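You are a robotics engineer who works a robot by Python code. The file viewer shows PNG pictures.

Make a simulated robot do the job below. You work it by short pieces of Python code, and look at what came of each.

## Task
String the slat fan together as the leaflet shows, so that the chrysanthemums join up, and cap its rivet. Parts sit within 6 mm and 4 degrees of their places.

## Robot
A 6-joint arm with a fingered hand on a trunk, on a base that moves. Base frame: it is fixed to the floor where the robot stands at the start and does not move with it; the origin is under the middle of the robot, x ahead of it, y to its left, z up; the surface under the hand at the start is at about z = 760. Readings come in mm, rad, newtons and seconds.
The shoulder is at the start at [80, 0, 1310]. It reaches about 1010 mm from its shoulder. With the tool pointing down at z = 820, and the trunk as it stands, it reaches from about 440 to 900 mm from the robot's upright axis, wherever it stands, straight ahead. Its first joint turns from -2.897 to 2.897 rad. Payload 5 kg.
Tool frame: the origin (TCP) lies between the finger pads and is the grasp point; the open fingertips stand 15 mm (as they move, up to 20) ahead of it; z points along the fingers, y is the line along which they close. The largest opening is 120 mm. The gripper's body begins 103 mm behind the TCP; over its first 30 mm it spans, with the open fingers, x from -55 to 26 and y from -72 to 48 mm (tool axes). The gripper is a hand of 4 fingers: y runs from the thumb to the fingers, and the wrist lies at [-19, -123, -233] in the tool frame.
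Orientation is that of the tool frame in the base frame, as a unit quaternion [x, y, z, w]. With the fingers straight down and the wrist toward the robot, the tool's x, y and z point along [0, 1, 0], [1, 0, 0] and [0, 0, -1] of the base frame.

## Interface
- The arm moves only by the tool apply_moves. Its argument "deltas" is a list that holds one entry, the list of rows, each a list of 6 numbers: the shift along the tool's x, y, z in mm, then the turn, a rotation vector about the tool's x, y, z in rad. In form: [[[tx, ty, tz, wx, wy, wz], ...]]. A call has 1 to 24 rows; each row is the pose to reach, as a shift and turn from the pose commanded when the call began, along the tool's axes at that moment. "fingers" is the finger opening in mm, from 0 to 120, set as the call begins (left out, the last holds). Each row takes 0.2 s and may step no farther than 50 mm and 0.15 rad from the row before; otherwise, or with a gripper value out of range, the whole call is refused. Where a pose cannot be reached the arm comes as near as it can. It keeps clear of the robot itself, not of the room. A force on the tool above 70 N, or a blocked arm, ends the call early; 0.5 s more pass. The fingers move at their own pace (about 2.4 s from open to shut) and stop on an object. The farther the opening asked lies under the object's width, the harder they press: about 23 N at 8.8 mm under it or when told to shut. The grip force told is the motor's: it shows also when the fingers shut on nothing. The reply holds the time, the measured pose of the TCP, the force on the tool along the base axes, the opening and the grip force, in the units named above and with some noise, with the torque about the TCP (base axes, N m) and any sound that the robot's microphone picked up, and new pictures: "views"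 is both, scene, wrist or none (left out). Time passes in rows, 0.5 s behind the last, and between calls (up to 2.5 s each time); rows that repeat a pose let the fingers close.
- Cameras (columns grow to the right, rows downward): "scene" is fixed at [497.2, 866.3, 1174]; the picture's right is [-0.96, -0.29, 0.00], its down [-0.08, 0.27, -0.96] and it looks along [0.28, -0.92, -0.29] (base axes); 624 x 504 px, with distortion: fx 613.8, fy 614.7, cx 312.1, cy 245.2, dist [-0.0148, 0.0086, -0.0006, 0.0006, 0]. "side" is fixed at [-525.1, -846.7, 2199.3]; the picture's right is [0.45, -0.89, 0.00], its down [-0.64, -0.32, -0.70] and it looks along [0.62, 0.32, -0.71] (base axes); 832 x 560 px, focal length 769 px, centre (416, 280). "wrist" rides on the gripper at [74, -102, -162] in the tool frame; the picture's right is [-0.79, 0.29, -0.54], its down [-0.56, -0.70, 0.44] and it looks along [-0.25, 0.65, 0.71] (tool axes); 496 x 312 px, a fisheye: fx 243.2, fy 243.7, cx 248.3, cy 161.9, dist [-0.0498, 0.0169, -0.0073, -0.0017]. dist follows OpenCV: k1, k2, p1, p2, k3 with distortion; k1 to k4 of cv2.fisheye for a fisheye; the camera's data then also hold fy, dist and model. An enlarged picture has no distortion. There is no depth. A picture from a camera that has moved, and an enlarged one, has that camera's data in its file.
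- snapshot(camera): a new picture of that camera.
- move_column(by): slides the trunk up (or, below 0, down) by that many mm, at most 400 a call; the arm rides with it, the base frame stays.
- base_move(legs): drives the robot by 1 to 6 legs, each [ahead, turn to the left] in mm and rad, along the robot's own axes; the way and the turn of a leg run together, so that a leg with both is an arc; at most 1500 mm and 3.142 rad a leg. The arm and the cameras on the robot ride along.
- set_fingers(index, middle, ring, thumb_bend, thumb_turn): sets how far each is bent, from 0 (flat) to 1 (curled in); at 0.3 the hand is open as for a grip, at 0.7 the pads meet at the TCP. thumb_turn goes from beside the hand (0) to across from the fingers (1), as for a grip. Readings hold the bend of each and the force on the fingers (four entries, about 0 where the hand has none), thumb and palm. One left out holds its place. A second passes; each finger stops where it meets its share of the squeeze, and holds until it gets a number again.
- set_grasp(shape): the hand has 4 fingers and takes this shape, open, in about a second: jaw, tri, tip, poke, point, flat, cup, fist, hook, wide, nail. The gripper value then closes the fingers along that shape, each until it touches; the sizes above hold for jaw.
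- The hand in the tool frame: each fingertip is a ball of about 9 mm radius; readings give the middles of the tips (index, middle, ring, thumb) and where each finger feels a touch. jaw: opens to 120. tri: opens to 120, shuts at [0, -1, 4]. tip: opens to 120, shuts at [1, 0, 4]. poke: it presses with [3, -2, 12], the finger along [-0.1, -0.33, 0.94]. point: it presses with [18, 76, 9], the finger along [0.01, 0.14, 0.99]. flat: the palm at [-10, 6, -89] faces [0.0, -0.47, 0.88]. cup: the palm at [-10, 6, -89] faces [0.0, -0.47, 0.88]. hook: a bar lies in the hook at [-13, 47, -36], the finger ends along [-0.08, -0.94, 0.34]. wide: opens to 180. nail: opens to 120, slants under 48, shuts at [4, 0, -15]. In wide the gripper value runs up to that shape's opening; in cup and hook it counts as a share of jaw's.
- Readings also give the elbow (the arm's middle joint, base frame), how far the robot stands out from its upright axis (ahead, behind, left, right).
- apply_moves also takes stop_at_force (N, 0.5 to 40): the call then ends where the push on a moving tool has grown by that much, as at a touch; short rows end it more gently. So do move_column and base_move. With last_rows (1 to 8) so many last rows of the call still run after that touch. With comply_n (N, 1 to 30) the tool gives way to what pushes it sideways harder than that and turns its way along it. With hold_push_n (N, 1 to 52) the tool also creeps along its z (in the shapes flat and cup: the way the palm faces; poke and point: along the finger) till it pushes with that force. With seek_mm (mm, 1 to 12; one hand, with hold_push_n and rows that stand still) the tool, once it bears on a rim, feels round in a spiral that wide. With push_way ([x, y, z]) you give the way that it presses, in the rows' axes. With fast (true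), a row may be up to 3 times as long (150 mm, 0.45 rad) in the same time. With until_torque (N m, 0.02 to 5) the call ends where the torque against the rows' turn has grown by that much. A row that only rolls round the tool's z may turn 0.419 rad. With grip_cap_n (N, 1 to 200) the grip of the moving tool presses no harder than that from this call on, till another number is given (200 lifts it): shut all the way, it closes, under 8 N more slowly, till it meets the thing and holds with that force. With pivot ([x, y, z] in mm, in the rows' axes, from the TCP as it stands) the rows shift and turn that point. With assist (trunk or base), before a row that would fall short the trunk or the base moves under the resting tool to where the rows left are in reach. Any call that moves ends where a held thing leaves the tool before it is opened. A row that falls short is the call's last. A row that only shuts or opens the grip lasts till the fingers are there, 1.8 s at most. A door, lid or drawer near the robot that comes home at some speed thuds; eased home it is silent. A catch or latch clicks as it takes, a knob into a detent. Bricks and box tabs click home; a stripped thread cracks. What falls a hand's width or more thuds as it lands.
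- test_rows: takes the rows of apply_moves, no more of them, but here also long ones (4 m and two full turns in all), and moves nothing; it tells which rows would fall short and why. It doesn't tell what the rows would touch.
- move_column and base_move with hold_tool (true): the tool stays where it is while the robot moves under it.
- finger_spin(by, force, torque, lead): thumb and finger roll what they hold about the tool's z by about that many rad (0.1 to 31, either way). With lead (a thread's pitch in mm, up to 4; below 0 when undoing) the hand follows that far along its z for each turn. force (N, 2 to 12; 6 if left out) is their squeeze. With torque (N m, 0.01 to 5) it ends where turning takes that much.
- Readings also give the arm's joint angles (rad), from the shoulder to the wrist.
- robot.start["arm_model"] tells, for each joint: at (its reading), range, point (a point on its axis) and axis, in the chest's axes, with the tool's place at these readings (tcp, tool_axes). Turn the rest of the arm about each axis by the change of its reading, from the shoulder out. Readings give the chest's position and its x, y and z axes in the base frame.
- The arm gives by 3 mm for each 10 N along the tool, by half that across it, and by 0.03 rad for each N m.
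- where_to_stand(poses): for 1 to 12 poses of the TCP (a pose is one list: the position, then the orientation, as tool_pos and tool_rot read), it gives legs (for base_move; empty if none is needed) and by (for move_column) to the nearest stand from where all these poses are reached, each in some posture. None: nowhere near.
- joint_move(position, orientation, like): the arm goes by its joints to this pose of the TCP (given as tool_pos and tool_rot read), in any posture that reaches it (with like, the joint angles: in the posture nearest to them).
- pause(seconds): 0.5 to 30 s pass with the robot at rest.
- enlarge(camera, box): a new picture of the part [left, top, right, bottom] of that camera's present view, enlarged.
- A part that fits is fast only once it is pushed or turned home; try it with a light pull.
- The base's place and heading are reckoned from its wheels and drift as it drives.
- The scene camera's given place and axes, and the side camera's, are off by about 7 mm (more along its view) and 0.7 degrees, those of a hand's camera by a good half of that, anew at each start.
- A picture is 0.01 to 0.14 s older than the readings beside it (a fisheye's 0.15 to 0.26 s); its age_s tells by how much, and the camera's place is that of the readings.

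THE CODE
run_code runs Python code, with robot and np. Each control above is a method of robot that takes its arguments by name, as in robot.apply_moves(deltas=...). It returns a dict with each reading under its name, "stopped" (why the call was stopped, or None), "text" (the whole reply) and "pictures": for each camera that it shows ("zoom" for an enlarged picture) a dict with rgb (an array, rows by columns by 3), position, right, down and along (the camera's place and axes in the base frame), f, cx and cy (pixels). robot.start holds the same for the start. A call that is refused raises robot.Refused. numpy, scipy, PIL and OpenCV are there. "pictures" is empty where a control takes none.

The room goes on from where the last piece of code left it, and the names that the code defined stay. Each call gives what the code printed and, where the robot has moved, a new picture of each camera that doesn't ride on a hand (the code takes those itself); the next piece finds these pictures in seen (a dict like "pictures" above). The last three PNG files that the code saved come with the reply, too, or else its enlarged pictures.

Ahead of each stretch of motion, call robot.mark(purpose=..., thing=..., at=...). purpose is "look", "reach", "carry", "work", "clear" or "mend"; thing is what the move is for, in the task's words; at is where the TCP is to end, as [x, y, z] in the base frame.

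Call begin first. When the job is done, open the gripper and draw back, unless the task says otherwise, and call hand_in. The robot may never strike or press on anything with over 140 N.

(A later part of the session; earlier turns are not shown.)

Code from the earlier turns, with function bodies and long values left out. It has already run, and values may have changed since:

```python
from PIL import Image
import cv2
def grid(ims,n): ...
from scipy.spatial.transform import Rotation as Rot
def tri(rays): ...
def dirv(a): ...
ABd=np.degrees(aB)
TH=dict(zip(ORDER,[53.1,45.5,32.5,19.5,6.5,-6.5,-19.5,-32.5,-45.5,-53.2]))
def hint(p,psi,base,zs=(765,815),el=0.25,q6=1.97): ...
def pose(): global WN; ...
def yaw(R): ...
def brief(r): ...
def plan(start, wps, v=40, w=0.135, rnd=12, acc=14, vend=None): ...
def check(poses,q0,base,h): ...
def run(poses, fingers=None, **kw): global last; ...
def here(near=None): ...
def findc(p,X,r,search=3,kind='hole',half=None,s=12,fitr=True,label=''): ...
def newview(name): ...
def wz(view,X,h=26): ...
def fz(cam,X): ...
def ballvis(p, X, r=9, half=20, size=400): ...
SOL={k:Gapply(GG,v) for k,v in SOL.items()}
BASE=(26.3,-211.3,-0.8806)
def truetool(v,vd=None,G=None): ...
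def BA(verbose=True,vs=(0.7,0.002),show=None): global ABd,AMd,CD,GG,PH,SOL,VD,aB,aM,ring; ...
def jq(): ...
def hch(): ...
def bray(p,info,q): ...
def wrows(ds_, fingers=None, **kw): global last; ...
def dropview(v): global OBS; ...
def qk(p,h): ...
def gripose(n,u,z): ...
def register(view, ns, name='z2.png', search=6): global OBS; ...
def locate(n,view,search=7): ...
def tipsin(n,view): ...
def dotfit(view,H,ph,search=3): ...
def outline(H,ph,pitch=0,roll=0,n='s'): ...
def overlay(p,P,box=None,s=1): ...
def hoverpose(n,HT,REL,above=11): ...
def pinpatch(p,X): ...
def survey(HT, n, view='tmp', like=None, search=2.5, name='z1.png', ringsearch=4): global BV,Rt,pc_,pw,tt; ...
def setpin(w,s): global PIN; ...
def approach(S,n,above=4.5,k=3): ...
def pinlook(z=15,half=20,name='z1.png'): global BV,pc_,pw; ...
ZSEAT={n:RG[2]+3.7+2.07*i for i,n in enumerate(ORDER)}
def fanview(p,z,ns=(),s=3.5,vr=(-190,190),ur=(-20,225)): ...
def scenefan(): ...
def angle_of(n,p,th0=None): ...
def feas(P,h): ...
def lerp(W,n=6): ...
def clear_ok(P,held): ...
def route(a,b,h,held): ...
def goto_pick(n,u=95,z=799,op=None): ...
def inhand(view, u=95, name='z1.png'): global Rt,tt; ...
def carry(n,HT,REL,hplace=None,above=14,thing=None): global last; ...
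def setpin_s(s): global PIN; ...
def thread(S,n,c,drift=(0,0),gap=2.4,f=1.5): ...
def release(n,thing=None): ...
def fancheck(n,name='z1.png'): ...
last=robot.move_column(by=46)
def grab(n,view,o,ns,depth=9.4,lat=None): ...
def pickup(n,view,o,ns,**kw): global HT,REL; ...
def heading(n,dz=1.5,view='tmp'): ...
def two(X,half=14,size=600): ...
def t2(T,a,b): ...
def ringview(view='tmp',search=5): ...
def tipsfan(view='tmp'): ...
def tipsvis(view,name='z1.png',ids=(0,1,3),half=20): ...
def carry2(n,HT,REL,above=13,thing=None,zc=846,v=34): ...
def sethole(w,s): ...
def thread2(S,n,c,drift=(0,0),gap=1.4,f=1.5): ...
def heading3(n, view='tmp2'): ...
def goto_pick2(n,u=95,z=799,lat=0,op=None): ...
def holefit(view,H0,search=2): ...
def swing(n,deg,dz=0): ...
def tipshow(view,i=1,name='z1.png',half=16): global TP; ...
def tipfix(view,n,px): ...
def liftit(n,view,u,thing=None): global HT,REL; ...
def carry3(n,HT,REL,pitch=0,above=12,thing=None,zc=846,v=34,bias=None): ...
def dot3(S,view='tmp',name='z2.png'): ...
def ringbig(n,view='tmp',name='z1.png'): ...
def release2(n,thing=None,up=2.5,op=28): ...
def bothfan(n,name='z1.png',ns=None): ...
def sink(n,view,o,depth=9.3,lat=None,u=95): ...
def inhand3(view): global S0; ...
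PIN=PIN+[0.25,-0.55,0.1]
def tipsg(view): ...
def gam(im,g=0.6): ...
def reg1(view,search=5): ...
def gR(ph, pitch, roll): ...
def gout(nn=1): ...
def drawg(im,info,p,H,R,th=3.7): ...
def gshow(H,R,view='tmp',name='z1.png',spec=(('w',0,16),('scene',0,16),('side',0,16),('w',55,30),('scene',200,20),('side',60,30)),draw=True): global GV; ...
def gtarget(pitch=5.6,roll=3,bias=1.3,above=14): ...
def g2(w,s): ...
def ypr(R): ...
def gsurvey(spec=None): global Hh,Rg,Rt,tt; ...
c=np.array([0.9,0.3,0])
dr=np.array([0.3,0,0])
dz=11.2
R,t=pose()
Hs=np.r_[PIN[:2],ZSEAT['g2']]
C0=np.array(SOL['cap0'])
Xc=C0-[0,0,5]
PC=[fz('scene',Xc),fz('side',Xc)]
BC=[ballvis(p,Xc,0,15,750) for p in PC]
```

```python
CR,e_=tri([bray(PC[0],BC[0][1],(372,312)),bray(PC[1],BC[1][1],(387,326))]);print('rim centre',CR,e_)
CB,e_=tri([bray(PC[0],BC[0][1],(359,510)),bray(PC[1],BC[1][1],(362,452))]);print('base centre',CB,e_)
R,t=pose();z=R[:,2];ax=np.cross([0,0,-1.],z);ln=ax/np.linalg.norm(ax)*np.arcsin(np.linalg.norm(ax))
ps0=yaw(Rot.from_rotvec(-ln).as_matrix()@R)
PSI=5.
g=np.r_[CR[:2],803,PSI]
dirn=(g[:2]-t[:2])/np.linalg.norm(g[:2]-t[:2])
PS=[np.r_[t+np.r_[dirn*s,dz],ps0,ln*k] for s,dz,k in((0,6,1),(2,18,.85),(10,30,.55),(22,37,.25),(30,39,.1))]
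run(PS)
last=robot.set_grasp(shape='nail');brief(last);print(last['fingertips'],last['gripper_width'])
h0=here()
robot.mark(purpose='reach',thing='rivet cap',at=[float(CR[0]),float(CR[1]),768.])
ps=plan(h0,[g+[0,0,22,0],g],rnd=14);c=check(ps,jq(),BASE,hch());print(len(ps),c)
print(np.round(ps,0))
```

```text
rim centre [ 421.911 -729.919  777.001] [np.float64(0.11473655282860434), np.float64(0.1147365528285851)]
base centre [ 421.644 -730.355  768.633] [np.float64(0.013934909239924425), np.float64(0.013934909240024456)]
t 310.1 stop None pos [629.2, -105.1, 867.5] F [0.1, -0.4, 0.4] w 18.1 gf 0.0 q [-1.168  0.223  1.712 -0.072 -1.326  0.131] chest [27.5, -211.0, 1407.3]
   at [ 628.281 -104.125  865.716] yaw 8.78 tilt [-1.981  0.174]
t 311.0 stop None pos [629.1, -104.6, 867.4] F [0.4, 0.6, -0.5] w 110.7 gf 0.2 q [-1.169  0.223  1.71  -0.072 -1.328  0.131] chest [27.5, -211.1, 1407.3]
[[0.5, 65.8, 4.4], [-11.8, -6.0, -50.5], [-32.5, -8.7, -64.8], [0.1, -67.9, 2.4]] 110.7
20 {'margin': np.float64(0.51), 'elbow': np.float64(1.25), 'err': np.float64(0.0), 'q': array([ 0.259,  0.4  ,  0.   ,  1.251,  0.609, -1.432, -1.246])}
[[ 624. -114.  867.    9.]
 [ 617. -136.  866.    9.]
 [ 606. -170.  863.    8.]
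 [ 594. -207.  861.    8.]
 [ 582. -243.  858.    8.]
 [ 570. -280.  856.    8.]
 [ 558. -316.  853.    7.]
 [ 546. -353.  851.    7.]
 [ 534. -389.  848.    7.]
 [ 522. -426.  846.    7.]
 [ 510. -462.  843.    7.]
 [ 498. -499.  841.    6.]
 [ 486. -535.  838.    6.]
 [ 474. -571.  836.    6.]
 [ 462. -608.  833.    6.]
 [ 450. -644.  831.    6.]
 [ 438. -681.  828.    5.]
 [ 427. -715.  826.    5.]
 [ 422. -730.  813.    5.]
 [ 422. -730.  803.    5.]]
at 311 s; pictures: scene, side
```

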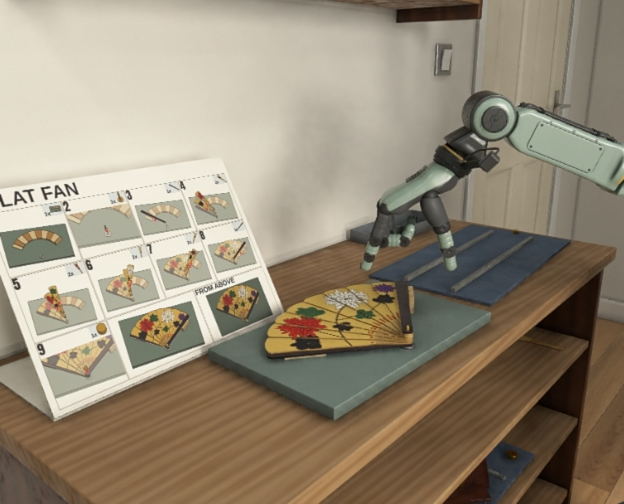

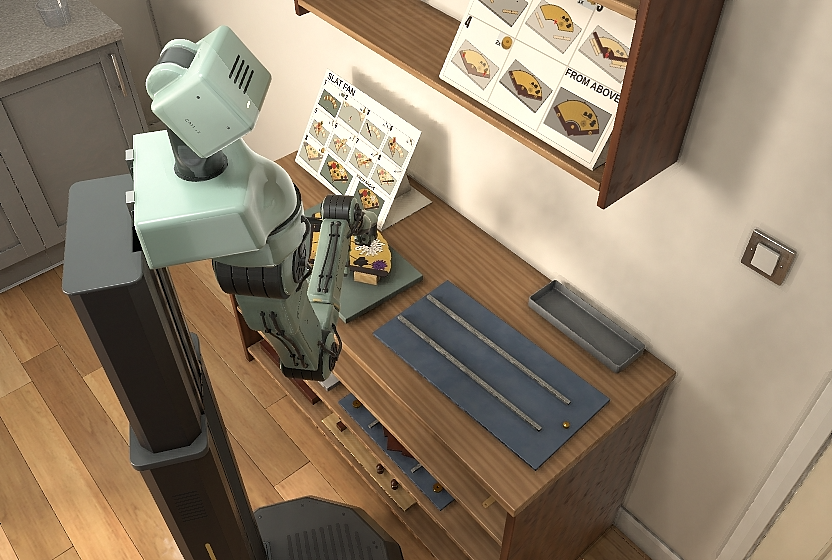

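```python
g=np.r_[CR[:2]-3*dirv(PSI+90)[:2],799,PSI]
ps=plan(h0,[g+[0,0,22,0],g],rnd=14)
run(ps,fingers=24);print(last['fingertips'])
dropview('w32');newview('w32');VD['w32']=np.zeros(6);Rt,tt=truetool('w32')
X=(tt+CR)/2+[0,0,6]
PB=[fz('scene',X),wz('w32',X,60),fz('side',X)];BB=[ballvis(p,X,0,40,640) for p in PB]
Image.fromarray(grid([gam(b[0],0.8) for b in BB],3)).save('z1.png')
bothfan('g2','z2.png')
```

```text
t 317.9 stop None pos [423.8, -734.7, 798.1] F [0.5, 0.6, 0.6] w 24.3 gf 0.1 q [ 0.26   0.414  1.213  0.611 -1.419 -1.26 ] chest [27.5, -211.3, 1407.3]
   at [ 422.469 -734.581  798.473] yaw 5.02 tilt [-0.126  0.245]
[[4.5, 20.7, -15.3], [-12.0, -4.1, -56.3], [-32.5, -8.7, -64.8], [2.4, -22.5, -16.1]]
at 318 s; pictures: scene, side, z1.png, z2.png
```

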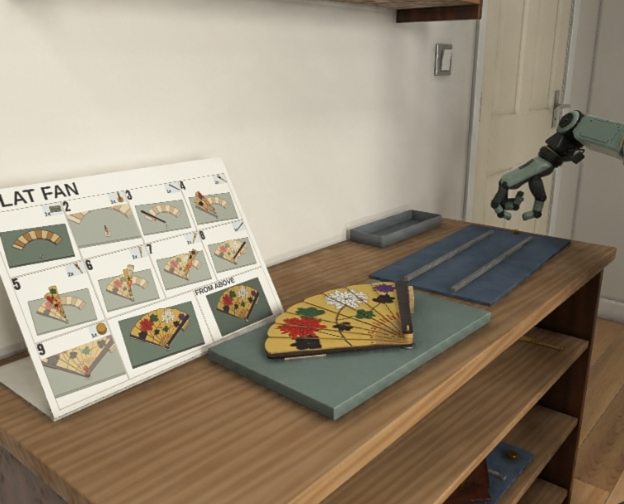

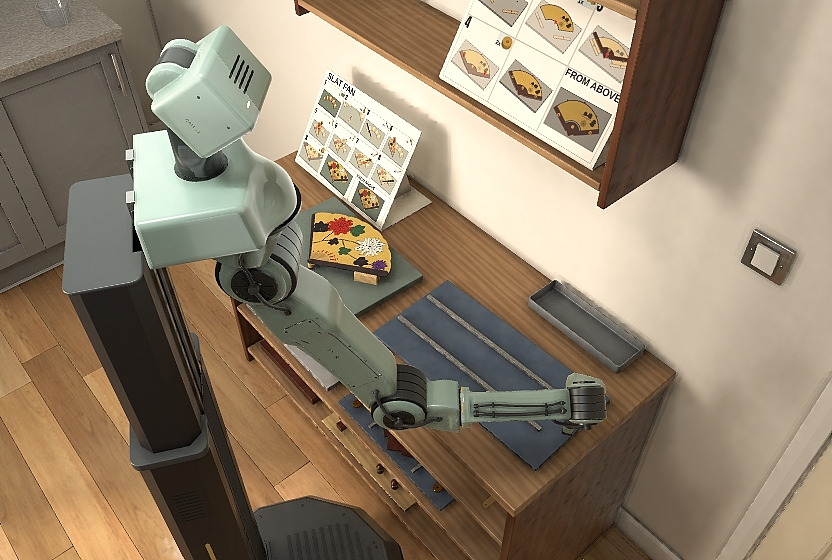

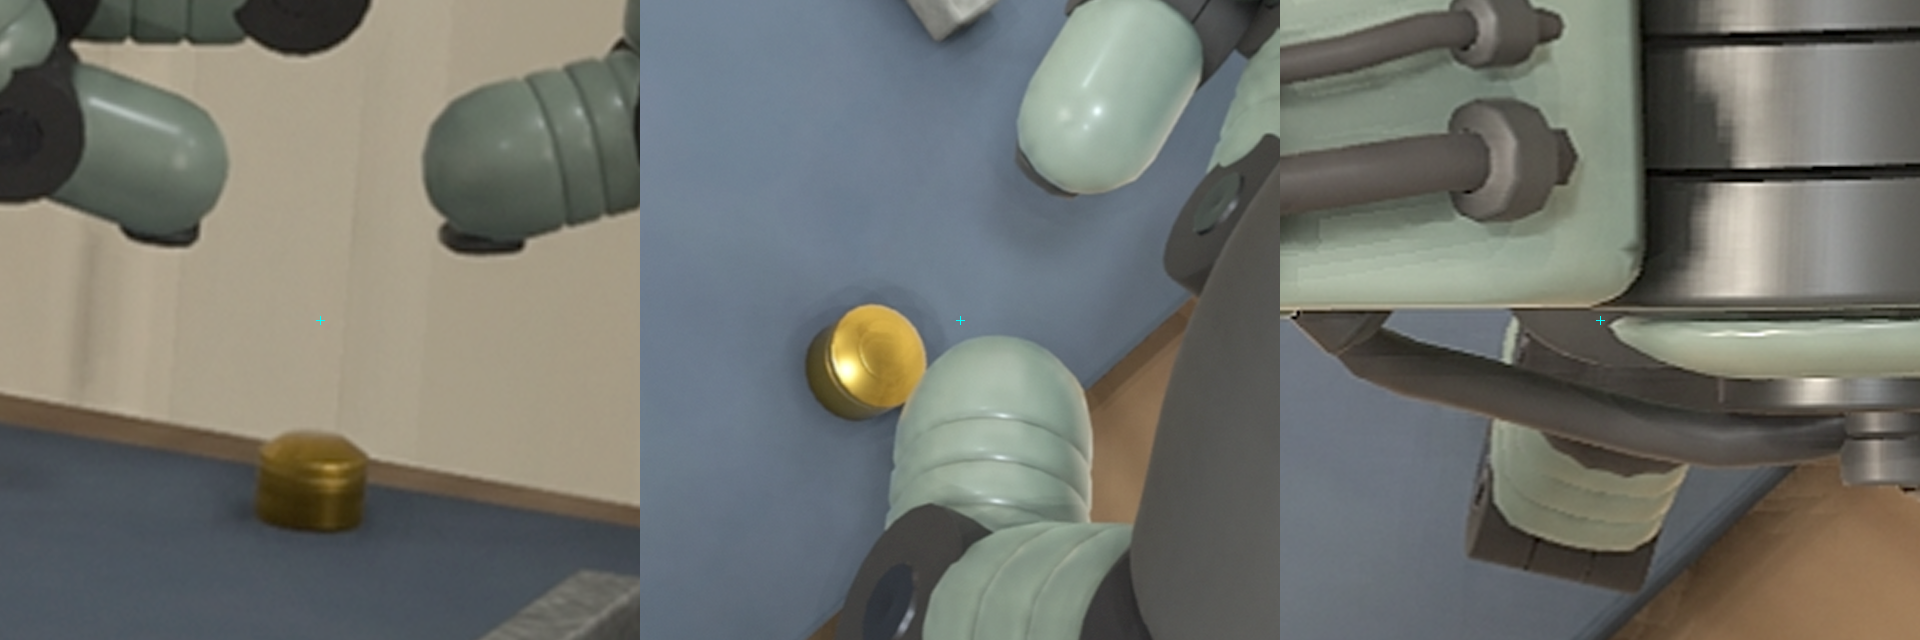

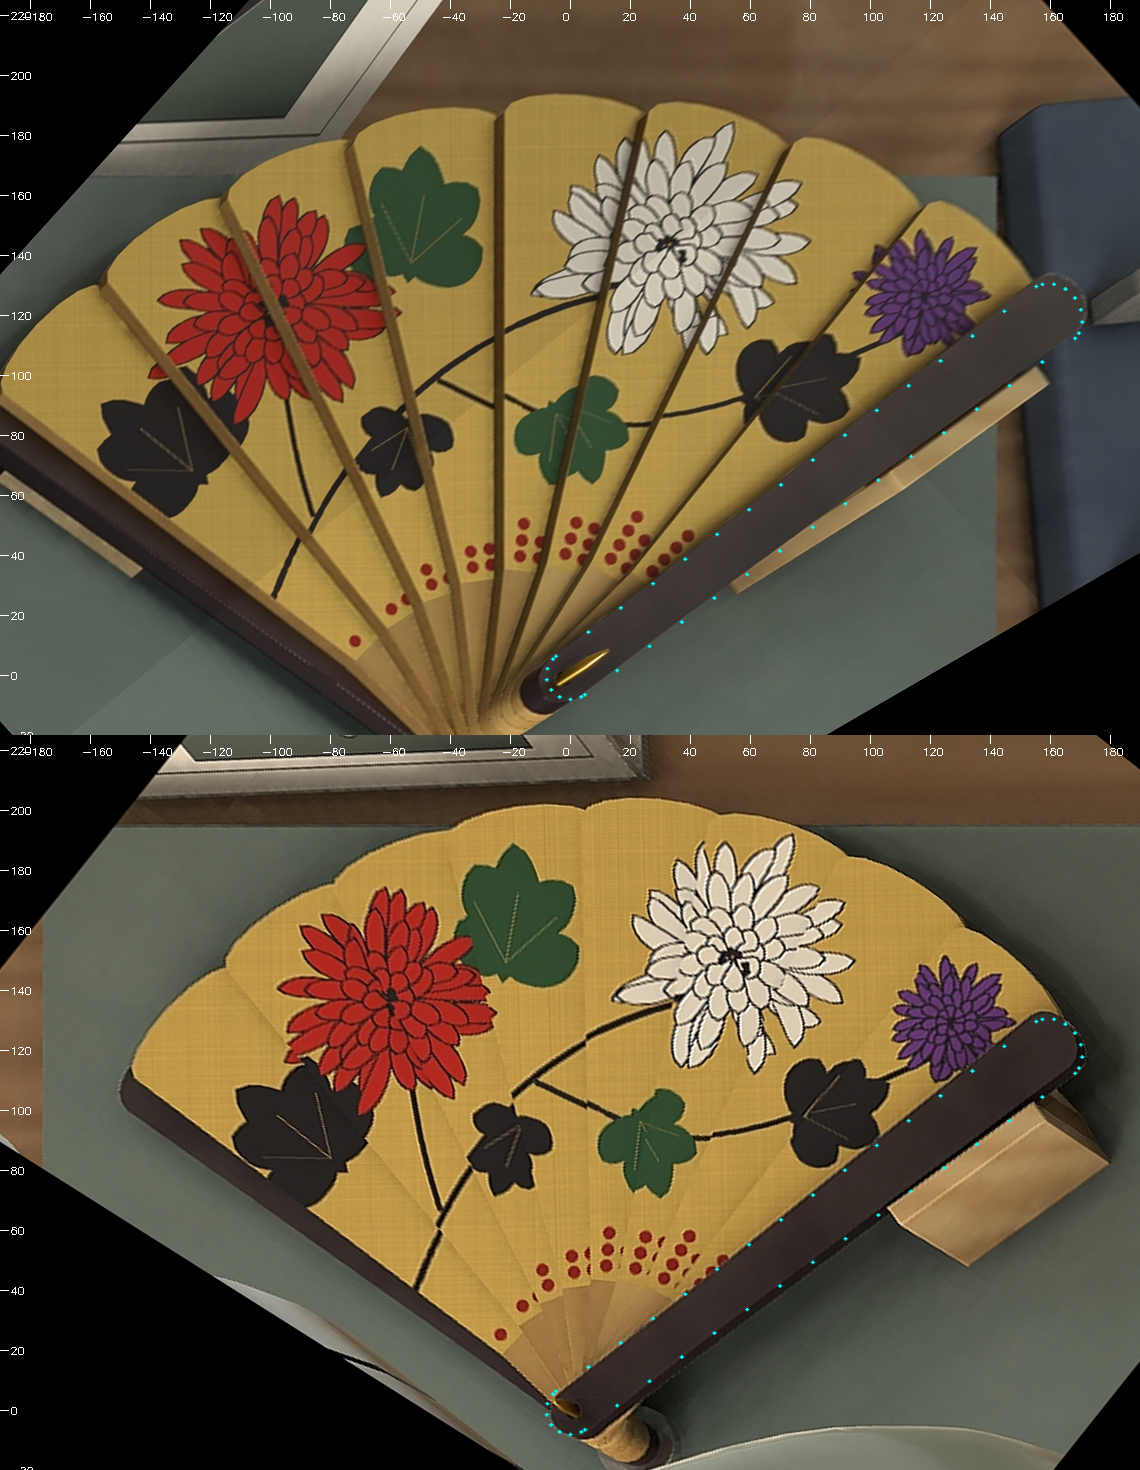

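```python
def capreg(view,search=6):
    dropview(view);newview(view);VD[view]=np.zeros(6)
    p=wz(view,CR,30);Y,v,s=findc(p,CR,6.95,search,'disc',fitr=False,label='cap');VD[view][:3]+=CR-Y;print('cap shift',CR-Y,s);return v
def circ(im,info,p,C,r,n=None,col=(0,255,255),k_=28):
    X,e1,e2,k,size=info;o=np.array(p['position']);d=np.cross(e1,e2)
    if n is None: n=(C-o)/np.linalg.norm(C-o)
    a=np.cross(n,[0.3,0.5,0.81]);a/=np.linalg.norm(a);b=np.cross(n,a)
    for t_ in np.linspace(0,2*np.pi,k_,endpoint=False):
        Q=C+r*(a*np.cos(t_)+b*np.sin(t_));Qp=o+(Q-o)*((X-o)@d)/((Q-o)@d)
        cv2.circle(im,(int(16*(size/2+k*(Qp-X)@e1)),int(16*(size/2+k*(Qp-X)@e2))),20,col,-1,cv2.LINE_AA,4)
def pinchvis(view,cap=None,axis=np.array([0,0,1.]),half=36,X=None,name='z1.png',size=900,extra=None):
    global PV
    Rt,tt=truetool(view);T=[tt+Rt@np.array(last['fingertips'][i]) for i in(0,3)];M=(T[0]+T[1])/2
    cap=CR if cap is None else cap
    X=(M+cap)/2 if X is None else X;PV=[];ims=[]
    for p in(fz('scene',X),wz(view,X,int(half*1.6))):
        im,info=ballvis(p,X,0,half,size);im=np.ascontiguousarray(gam(im,0.8));PV.append((p,info))
        for Q in T: circ(im,info,p,Q,9,col=(255,0,255))
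        circ(im,info,p,cap,6.95,axis);circ(im,info,p,cap-8.3*axis,6.95,axis,col=(0,255,0))
        if extra: extra(im,info,p)
        ims.append(im)
    Image.fromarray(grid(ims,2)).save(name);print('pinch middle - cap rim',M-cap);return M
v=capreg('w32');Image.fromarray(v).save('z2.png');M=pinchvis('w32')
```

```text
cap shift [1.266 0.282 0.   ] 9.393209509280743
pinch middle - cap rim [ 0.66  -1.089 37.189]
at 318 s; pictures: z2.png, z1.png
```

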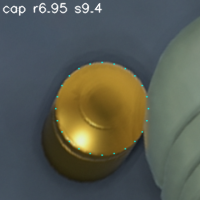

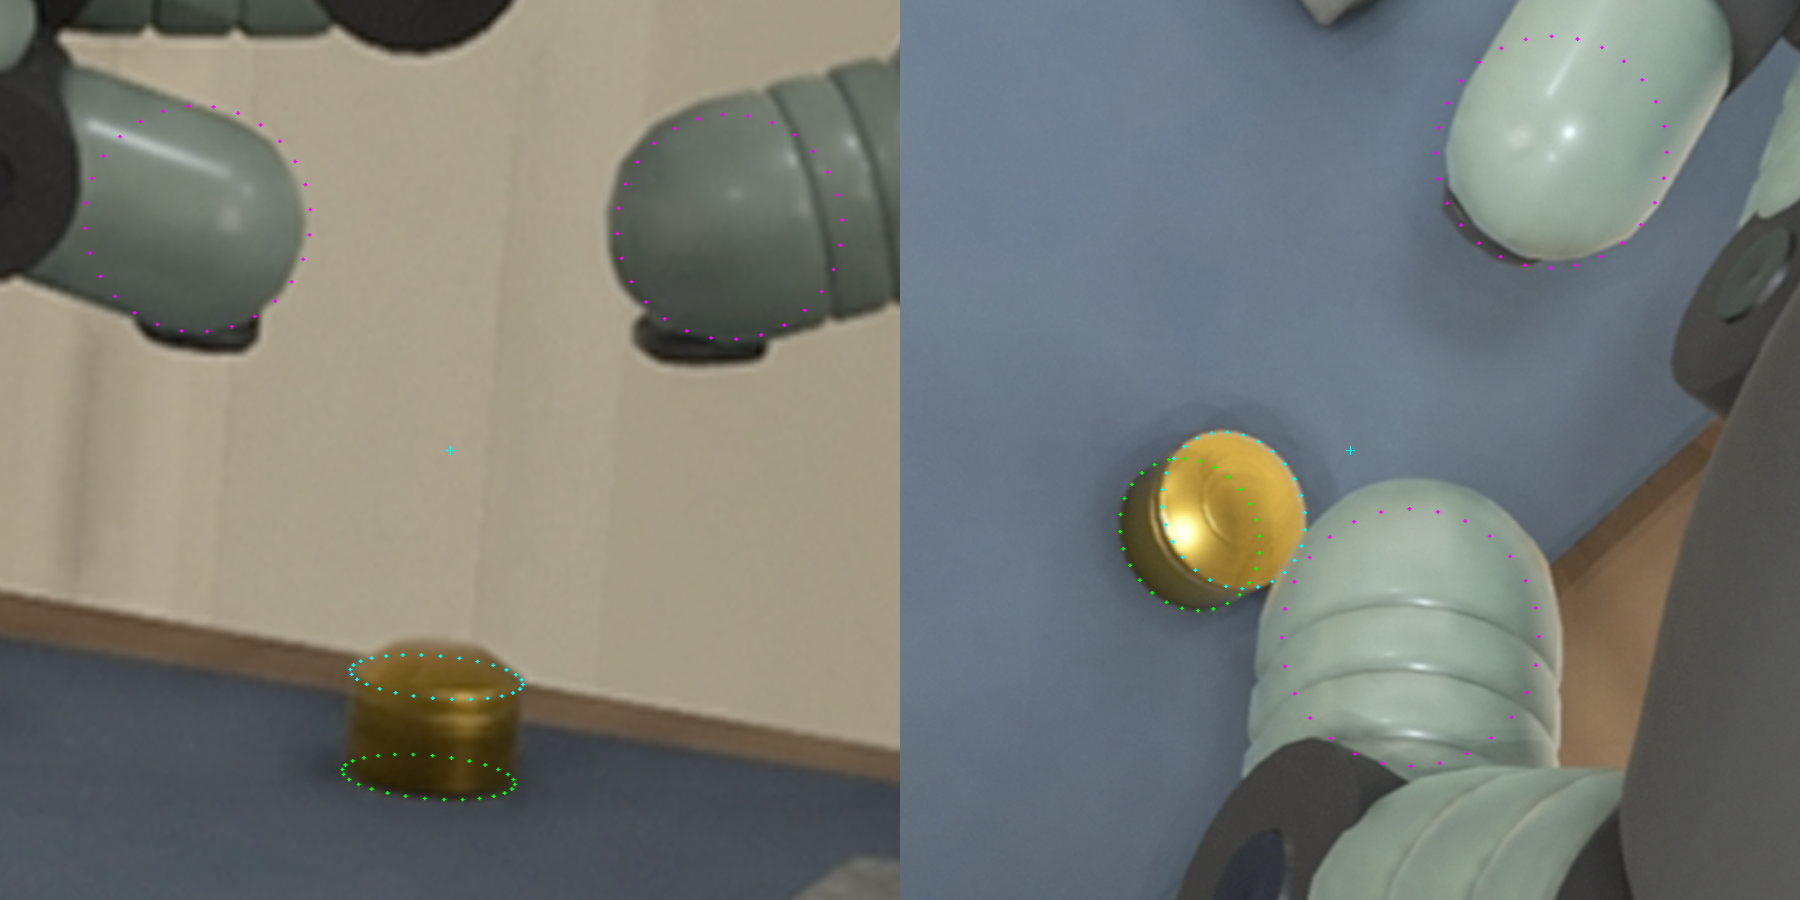

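```python
d=np.array([-0.6,1.1,0]);dz=31.0
wrows([d*.5+[0,0,-5],d*.9+[0,0,-14],d+[0,0,-23],d+[0,0,-29],d+[0,0,-dz]]);print(last['fingertips'])
v=capreg('w33');Image.fromarray(v).save('z2.png');M=pinchvis('w33',half=30)
```

```text
t 319.1 stop None pos [423.5, -732.2, 766.5] F [-0.5, -0.5, -0.6] w 24.3 gf 0.0 q [ 0.258  0.421  1.11   0.621 -1.34  -1.316] chest [27.5, -211.3, 1407.3]
   at [ 422.919 -732.859  767.017] moved [  0.451   1.722 -31.456] yaw 4.96 tilt [-0.086  0.185] None [0.0, 0.0, 0.1, 0.0, 0.1, 0.0]
[[4.5, 20.7, -15.3], [-12.0, -4.1, -56.3], [-32.5, -8.7, -64.8], [2.4, -22.5, -16.1]]
cap shift [-0.174 -1.127  0.   ] 8.954865514851484
pinch middle - cap rim [-0.337 -0.758  5.729]
at 319 s; pictures: scene, side, z2.png, z1.png
```

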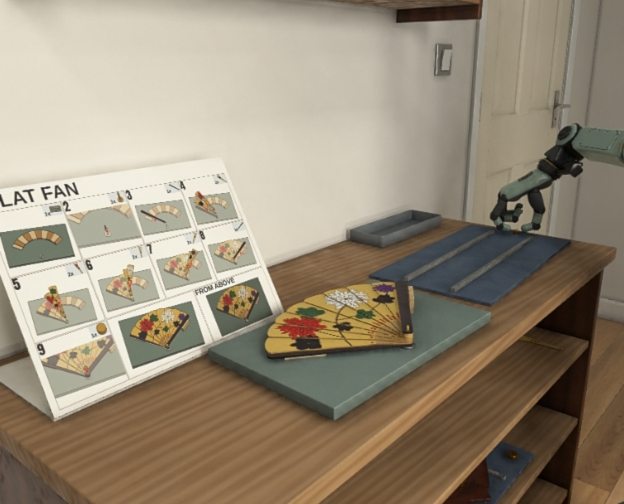

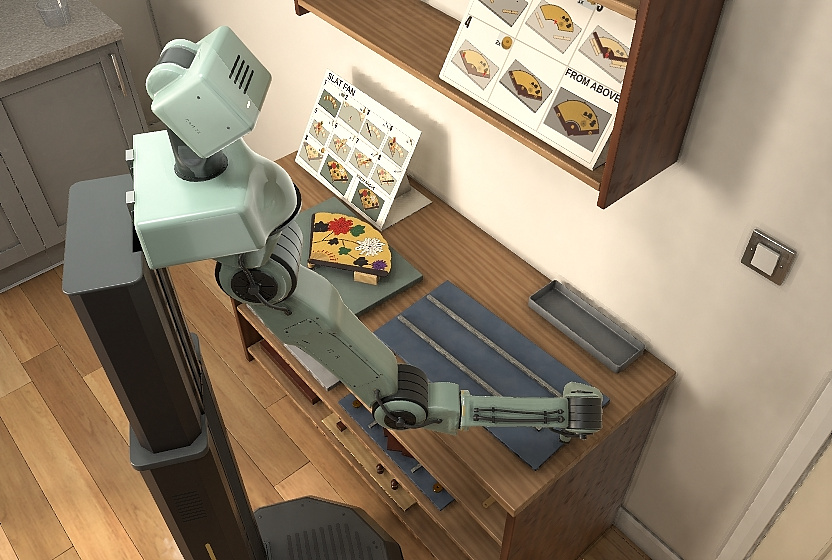

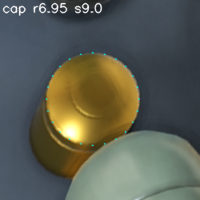

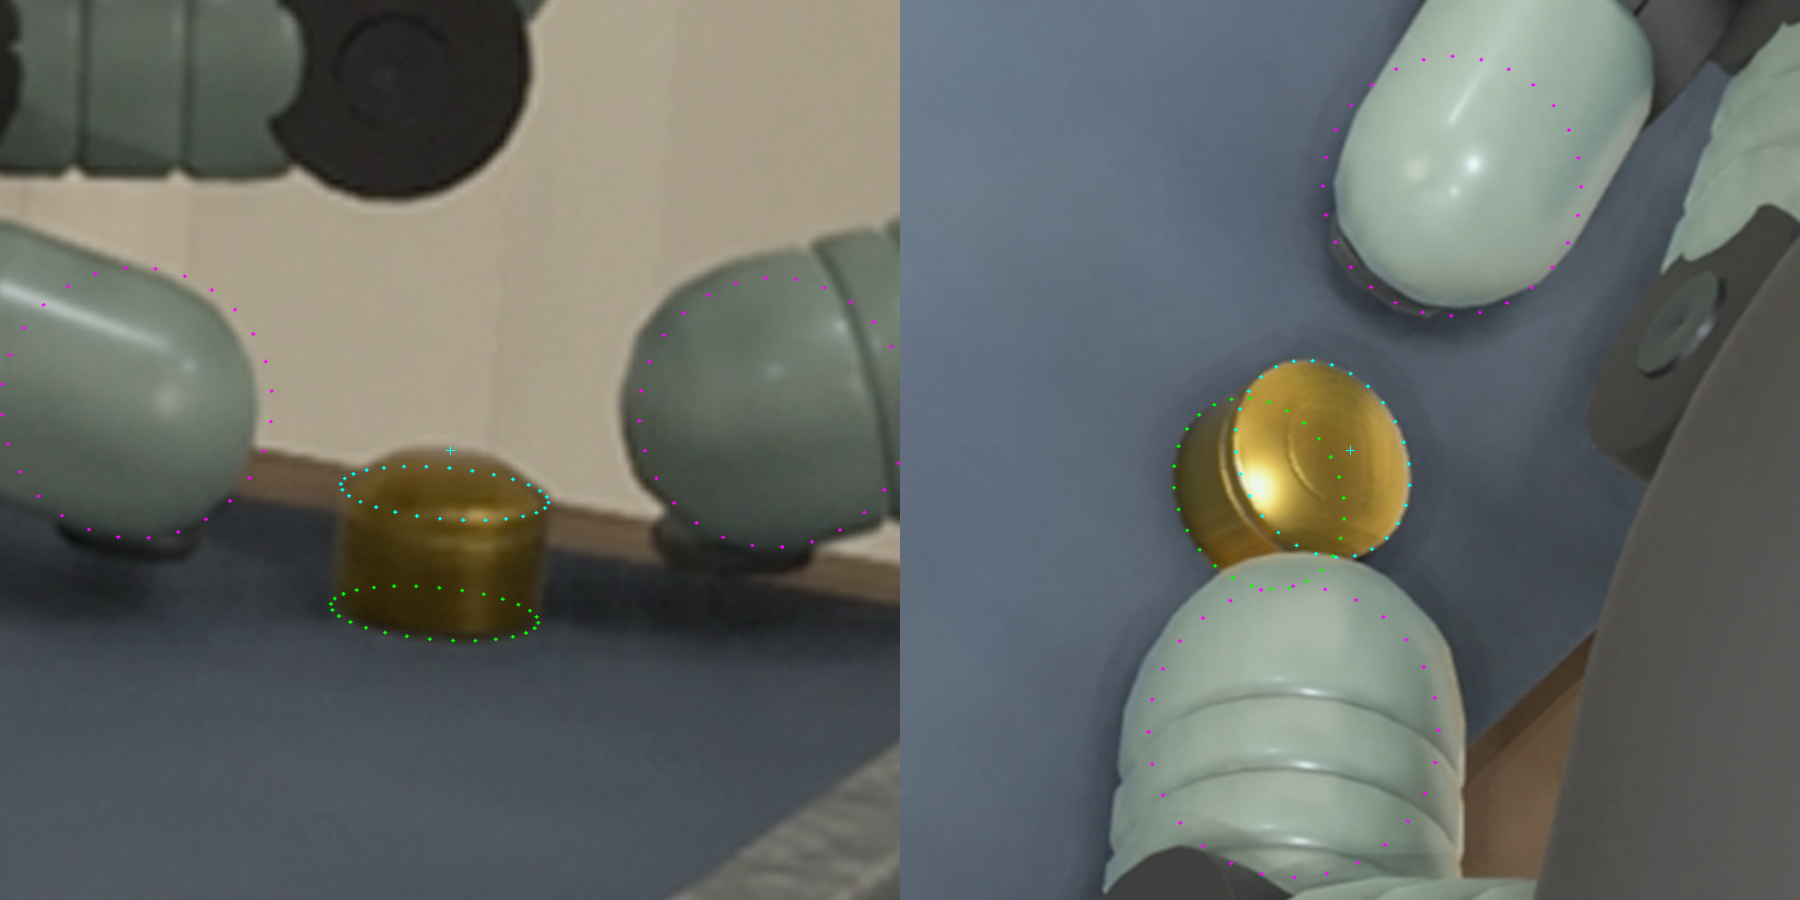

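```python
d=np.array([-0.3,0.85,0])
wrows([d+[0,0,-1.2],d+[0,0,-2.4],d+[0,0,-3.4],d+[0,0,-4.4],d+[0,0,-5.2]],stop_at_force=2.0);print(last['fingertips'],last.get('touch'))
v=capreg('w34',3);Image.fromarray(v).save('z2.png');M=pinchvis('w34',half=30)
```

```text
t 320.3 stop None pos [423.0, -730.7, 761.5] F [0.7, -0.5, 1.9] w 24.0 gf 0.0 q [ 0.258  0.419  1.098  0.625 -1.328 -1.325] chest [27.3, -211.1, 1407.4]
   at [ 423.369 -730.914  762.163] moved [ 0.449  1.944 -4.854] yaw 5.18 tilt [-0.014  0.266] None [1.9, 0.1, 0.1, 0.1, 0.0, 0.0]
[[4.5, 20.7, -15.3], [-12.0, -4.1, -56.3], [-32.5, -8.7, -64.8], [2.4, -22.5, -16.1]] [[9.3, 16.3, -5.6], None, None, None]
cap shift [-1.28  -1.339  0.   ] 10.303088318084308
pinch middle - cap rim [-1.026  0.947  0.878]
at 320 s; pictures: scene, side, z2.png, z1.png
```

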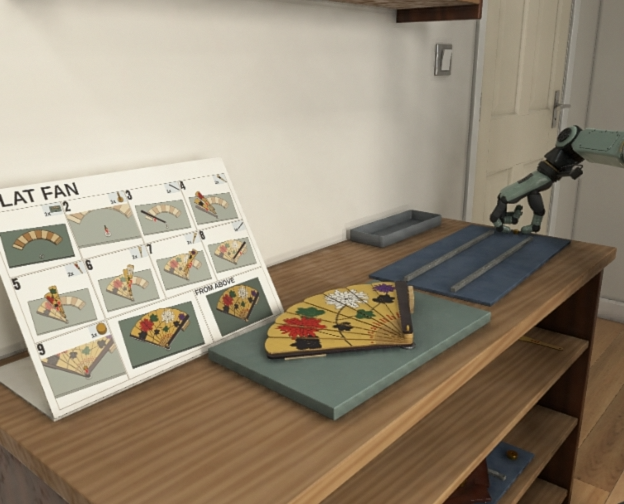

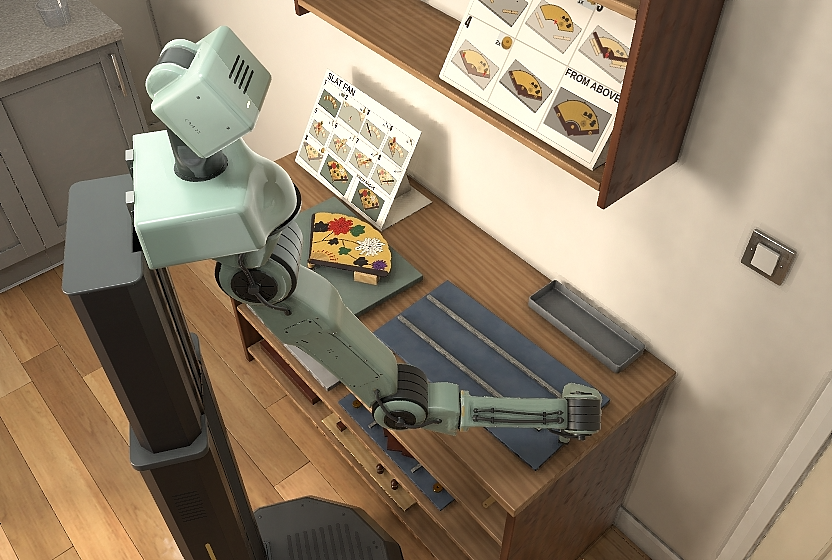

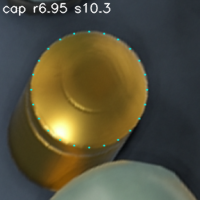

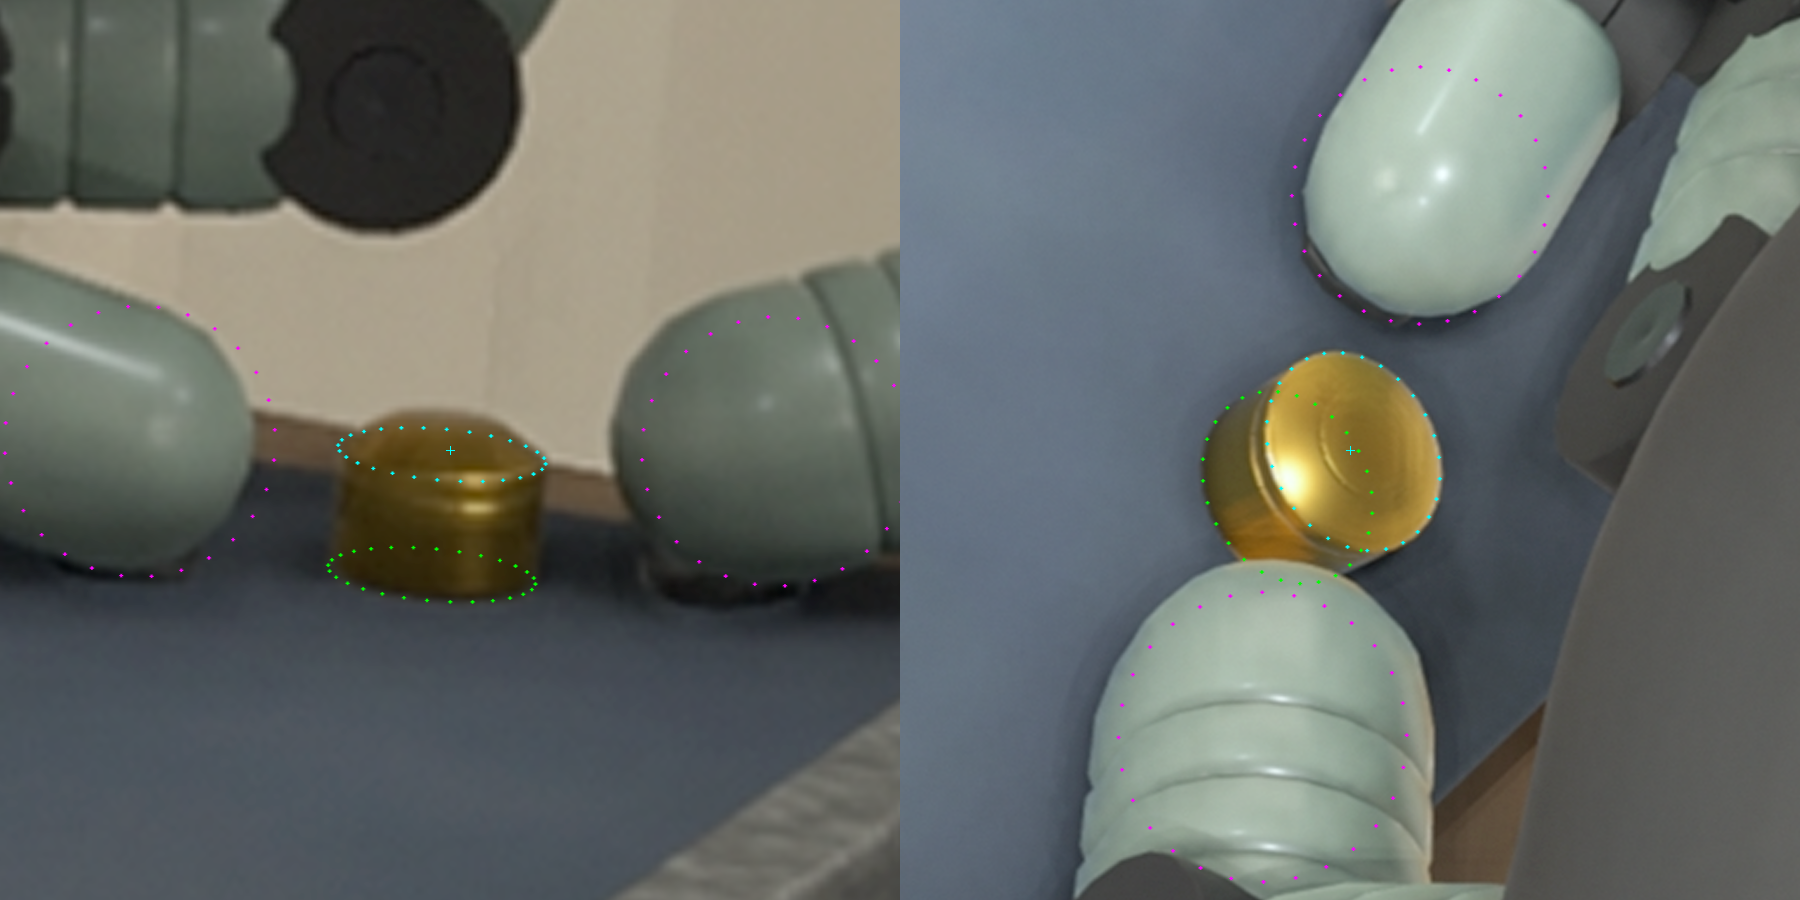

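```python
wrows([(0,-0.3,0)]*6,fingers=0,grip_cap_n=5,hold_push_n=3);print(last['fingertips'],last.get('touch'))
dropview('w35');newview('w35');VD['w35']=VD['w34'].copy();M=pinchvis('w35',half=26)
```

```text
t 322.5 stop None pos [422.7, -731.0, 761.0] F [0.6, -0.4, 2.3] w 10.0 gf 4.6 q [ 0.258  0.421  1.096  0.625 -1.326 -1.325] chest [27.3, -211.1, 1407.3]
   at [ 423.069 -731.248  761.716] moved [-0.3   -0.334 -0.447] yaw 5.13 tilt [0.006 0.253] [0.42, -0.15, 2.7] [5.3, 0.0, 0.0, 0.0, 3.4, 0.0]
[[6.4, 11.9, -14.6], [-10.8, -3.2, -66.3], [-32.4, -6.6, -75.2], [3.1, -16.0, -17.0]] [[5.6, 8.5, -12.4], None, None, [3.2, -8.3, -15.2]]
pinch middle - cap rim [-2.59   1.809  0.535]
at 323 s; pictures: scene, side, z1.png
```

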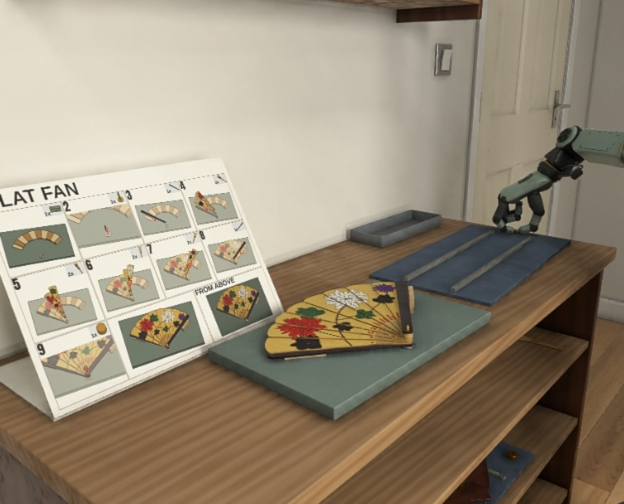

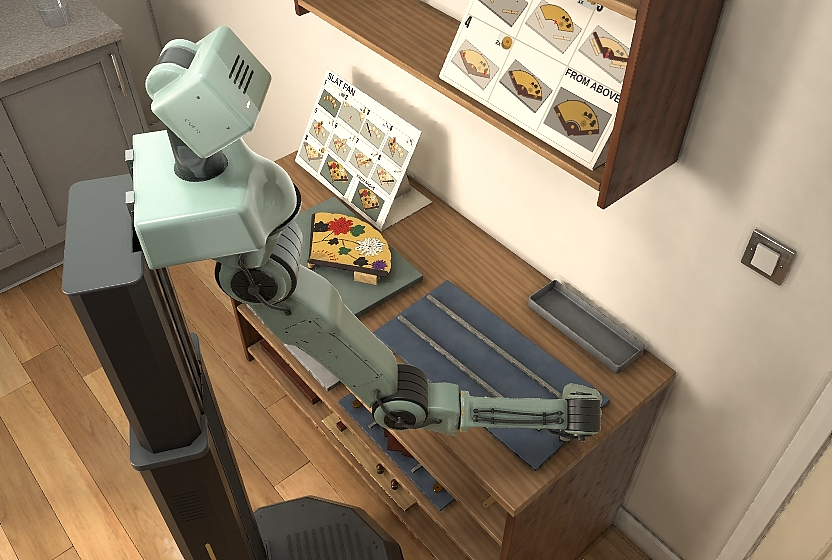

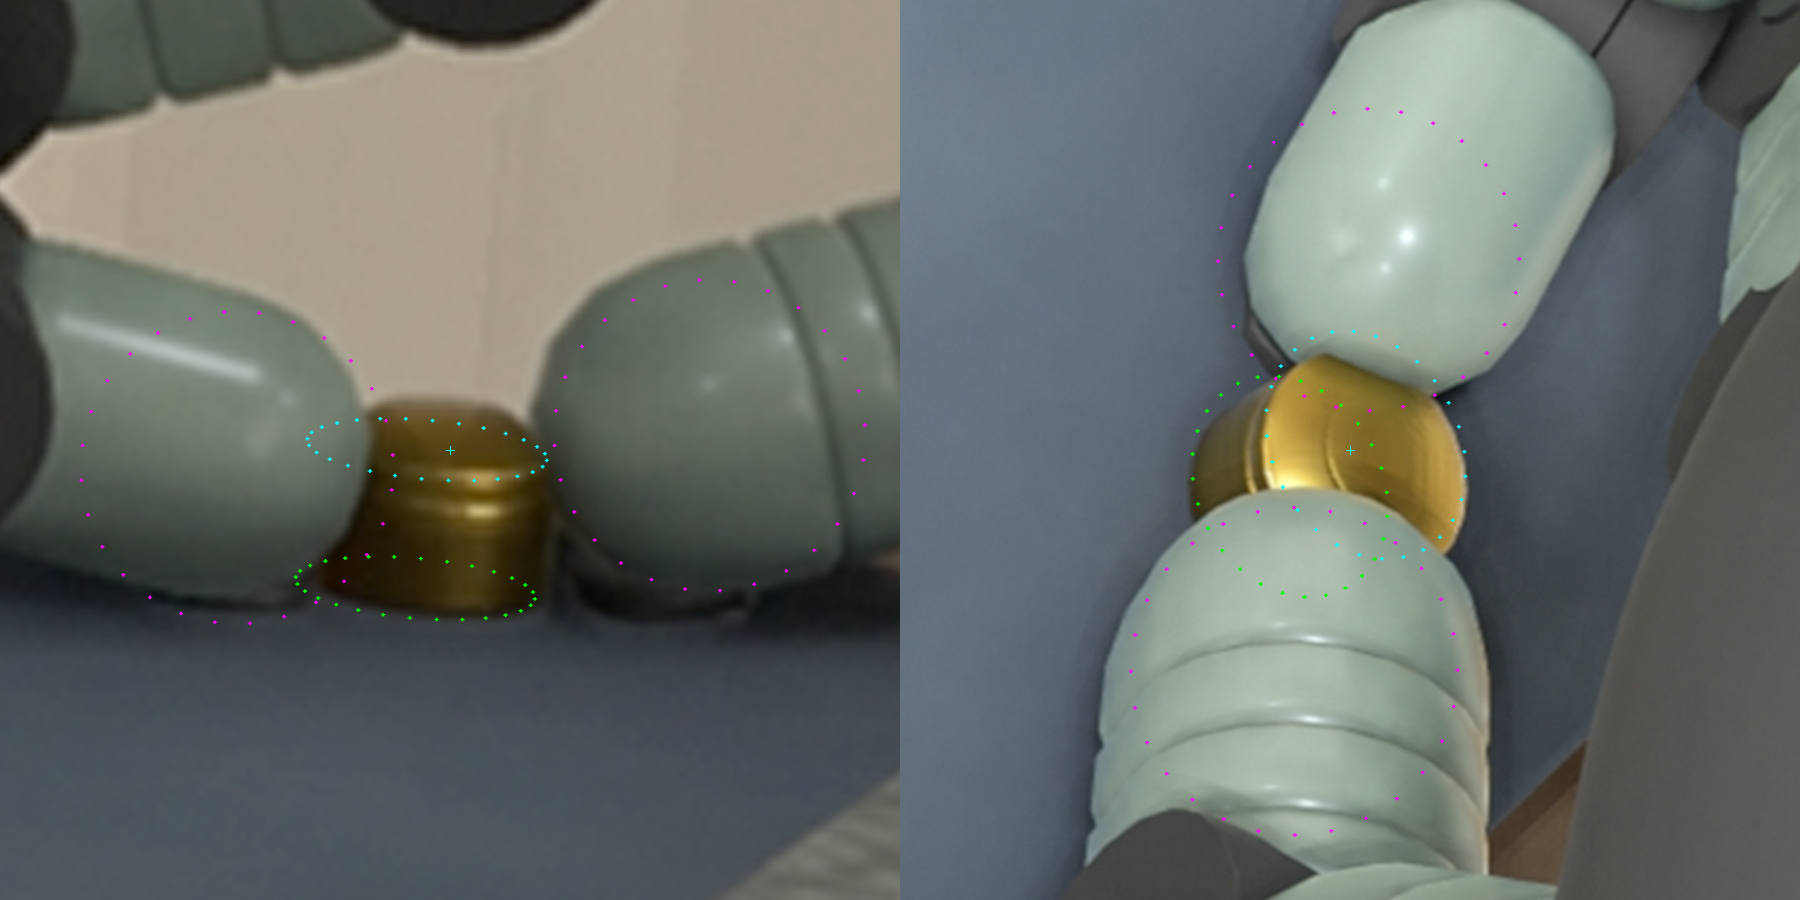

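```python
robot.mark(purpose='carry',thing='rivet cap',at=[float(PIN[0]),float(PIN[1]-4),800.])
wrows([(0,0,3),(0,0,10),(0,0,18),(0,0,26),(0,0,30)]);print(last['fingertips'],last.get('touch'))
Rt0,tt0=truetool('w35');CT=Rt0.T@(CR+[-1.3,0,0]-tt0);print(CT)
dropview('w36');newview('w36');VD['w36']=VD['w34'].copy();Rt,tt=truetool('w36');M=pinchvis('w36',cap=tt+Rt@CT,half=26)
```

```text
t 324.0 stop None pos [423.3, -731.0, 790.2] F [0.4, -1.1, -0.2] w 8.2 gf 3.0 q [ 0.258  0.408  1.201  0.613 -1.401 -1.271] chest [27.5, -211.3, 1407.3]
   at [ 422.115 -731.428  790.269] moved [-0.953 -0.179 28.553] yaw 4.98 tilt [-0.061  0.18 ] None [2.3, 0.1, 0.0, 0.1, 2.0, 0.0]
[[4.8, 12.5, -13.7], [-11.3, -4.4, -64.0], [-33.1, -7.0, -72.6], [2.5, -15.9, -15.4]] [[3.4, 6.1, -14.5], None, None, [3.9, -8.4, -12.6]]
[  2.83   -0.927 -15.273]
pinch middle - cap rim [-0.842  0.752 -0.72 ]
at 324 s; pictures: scene, side, z1.png
```

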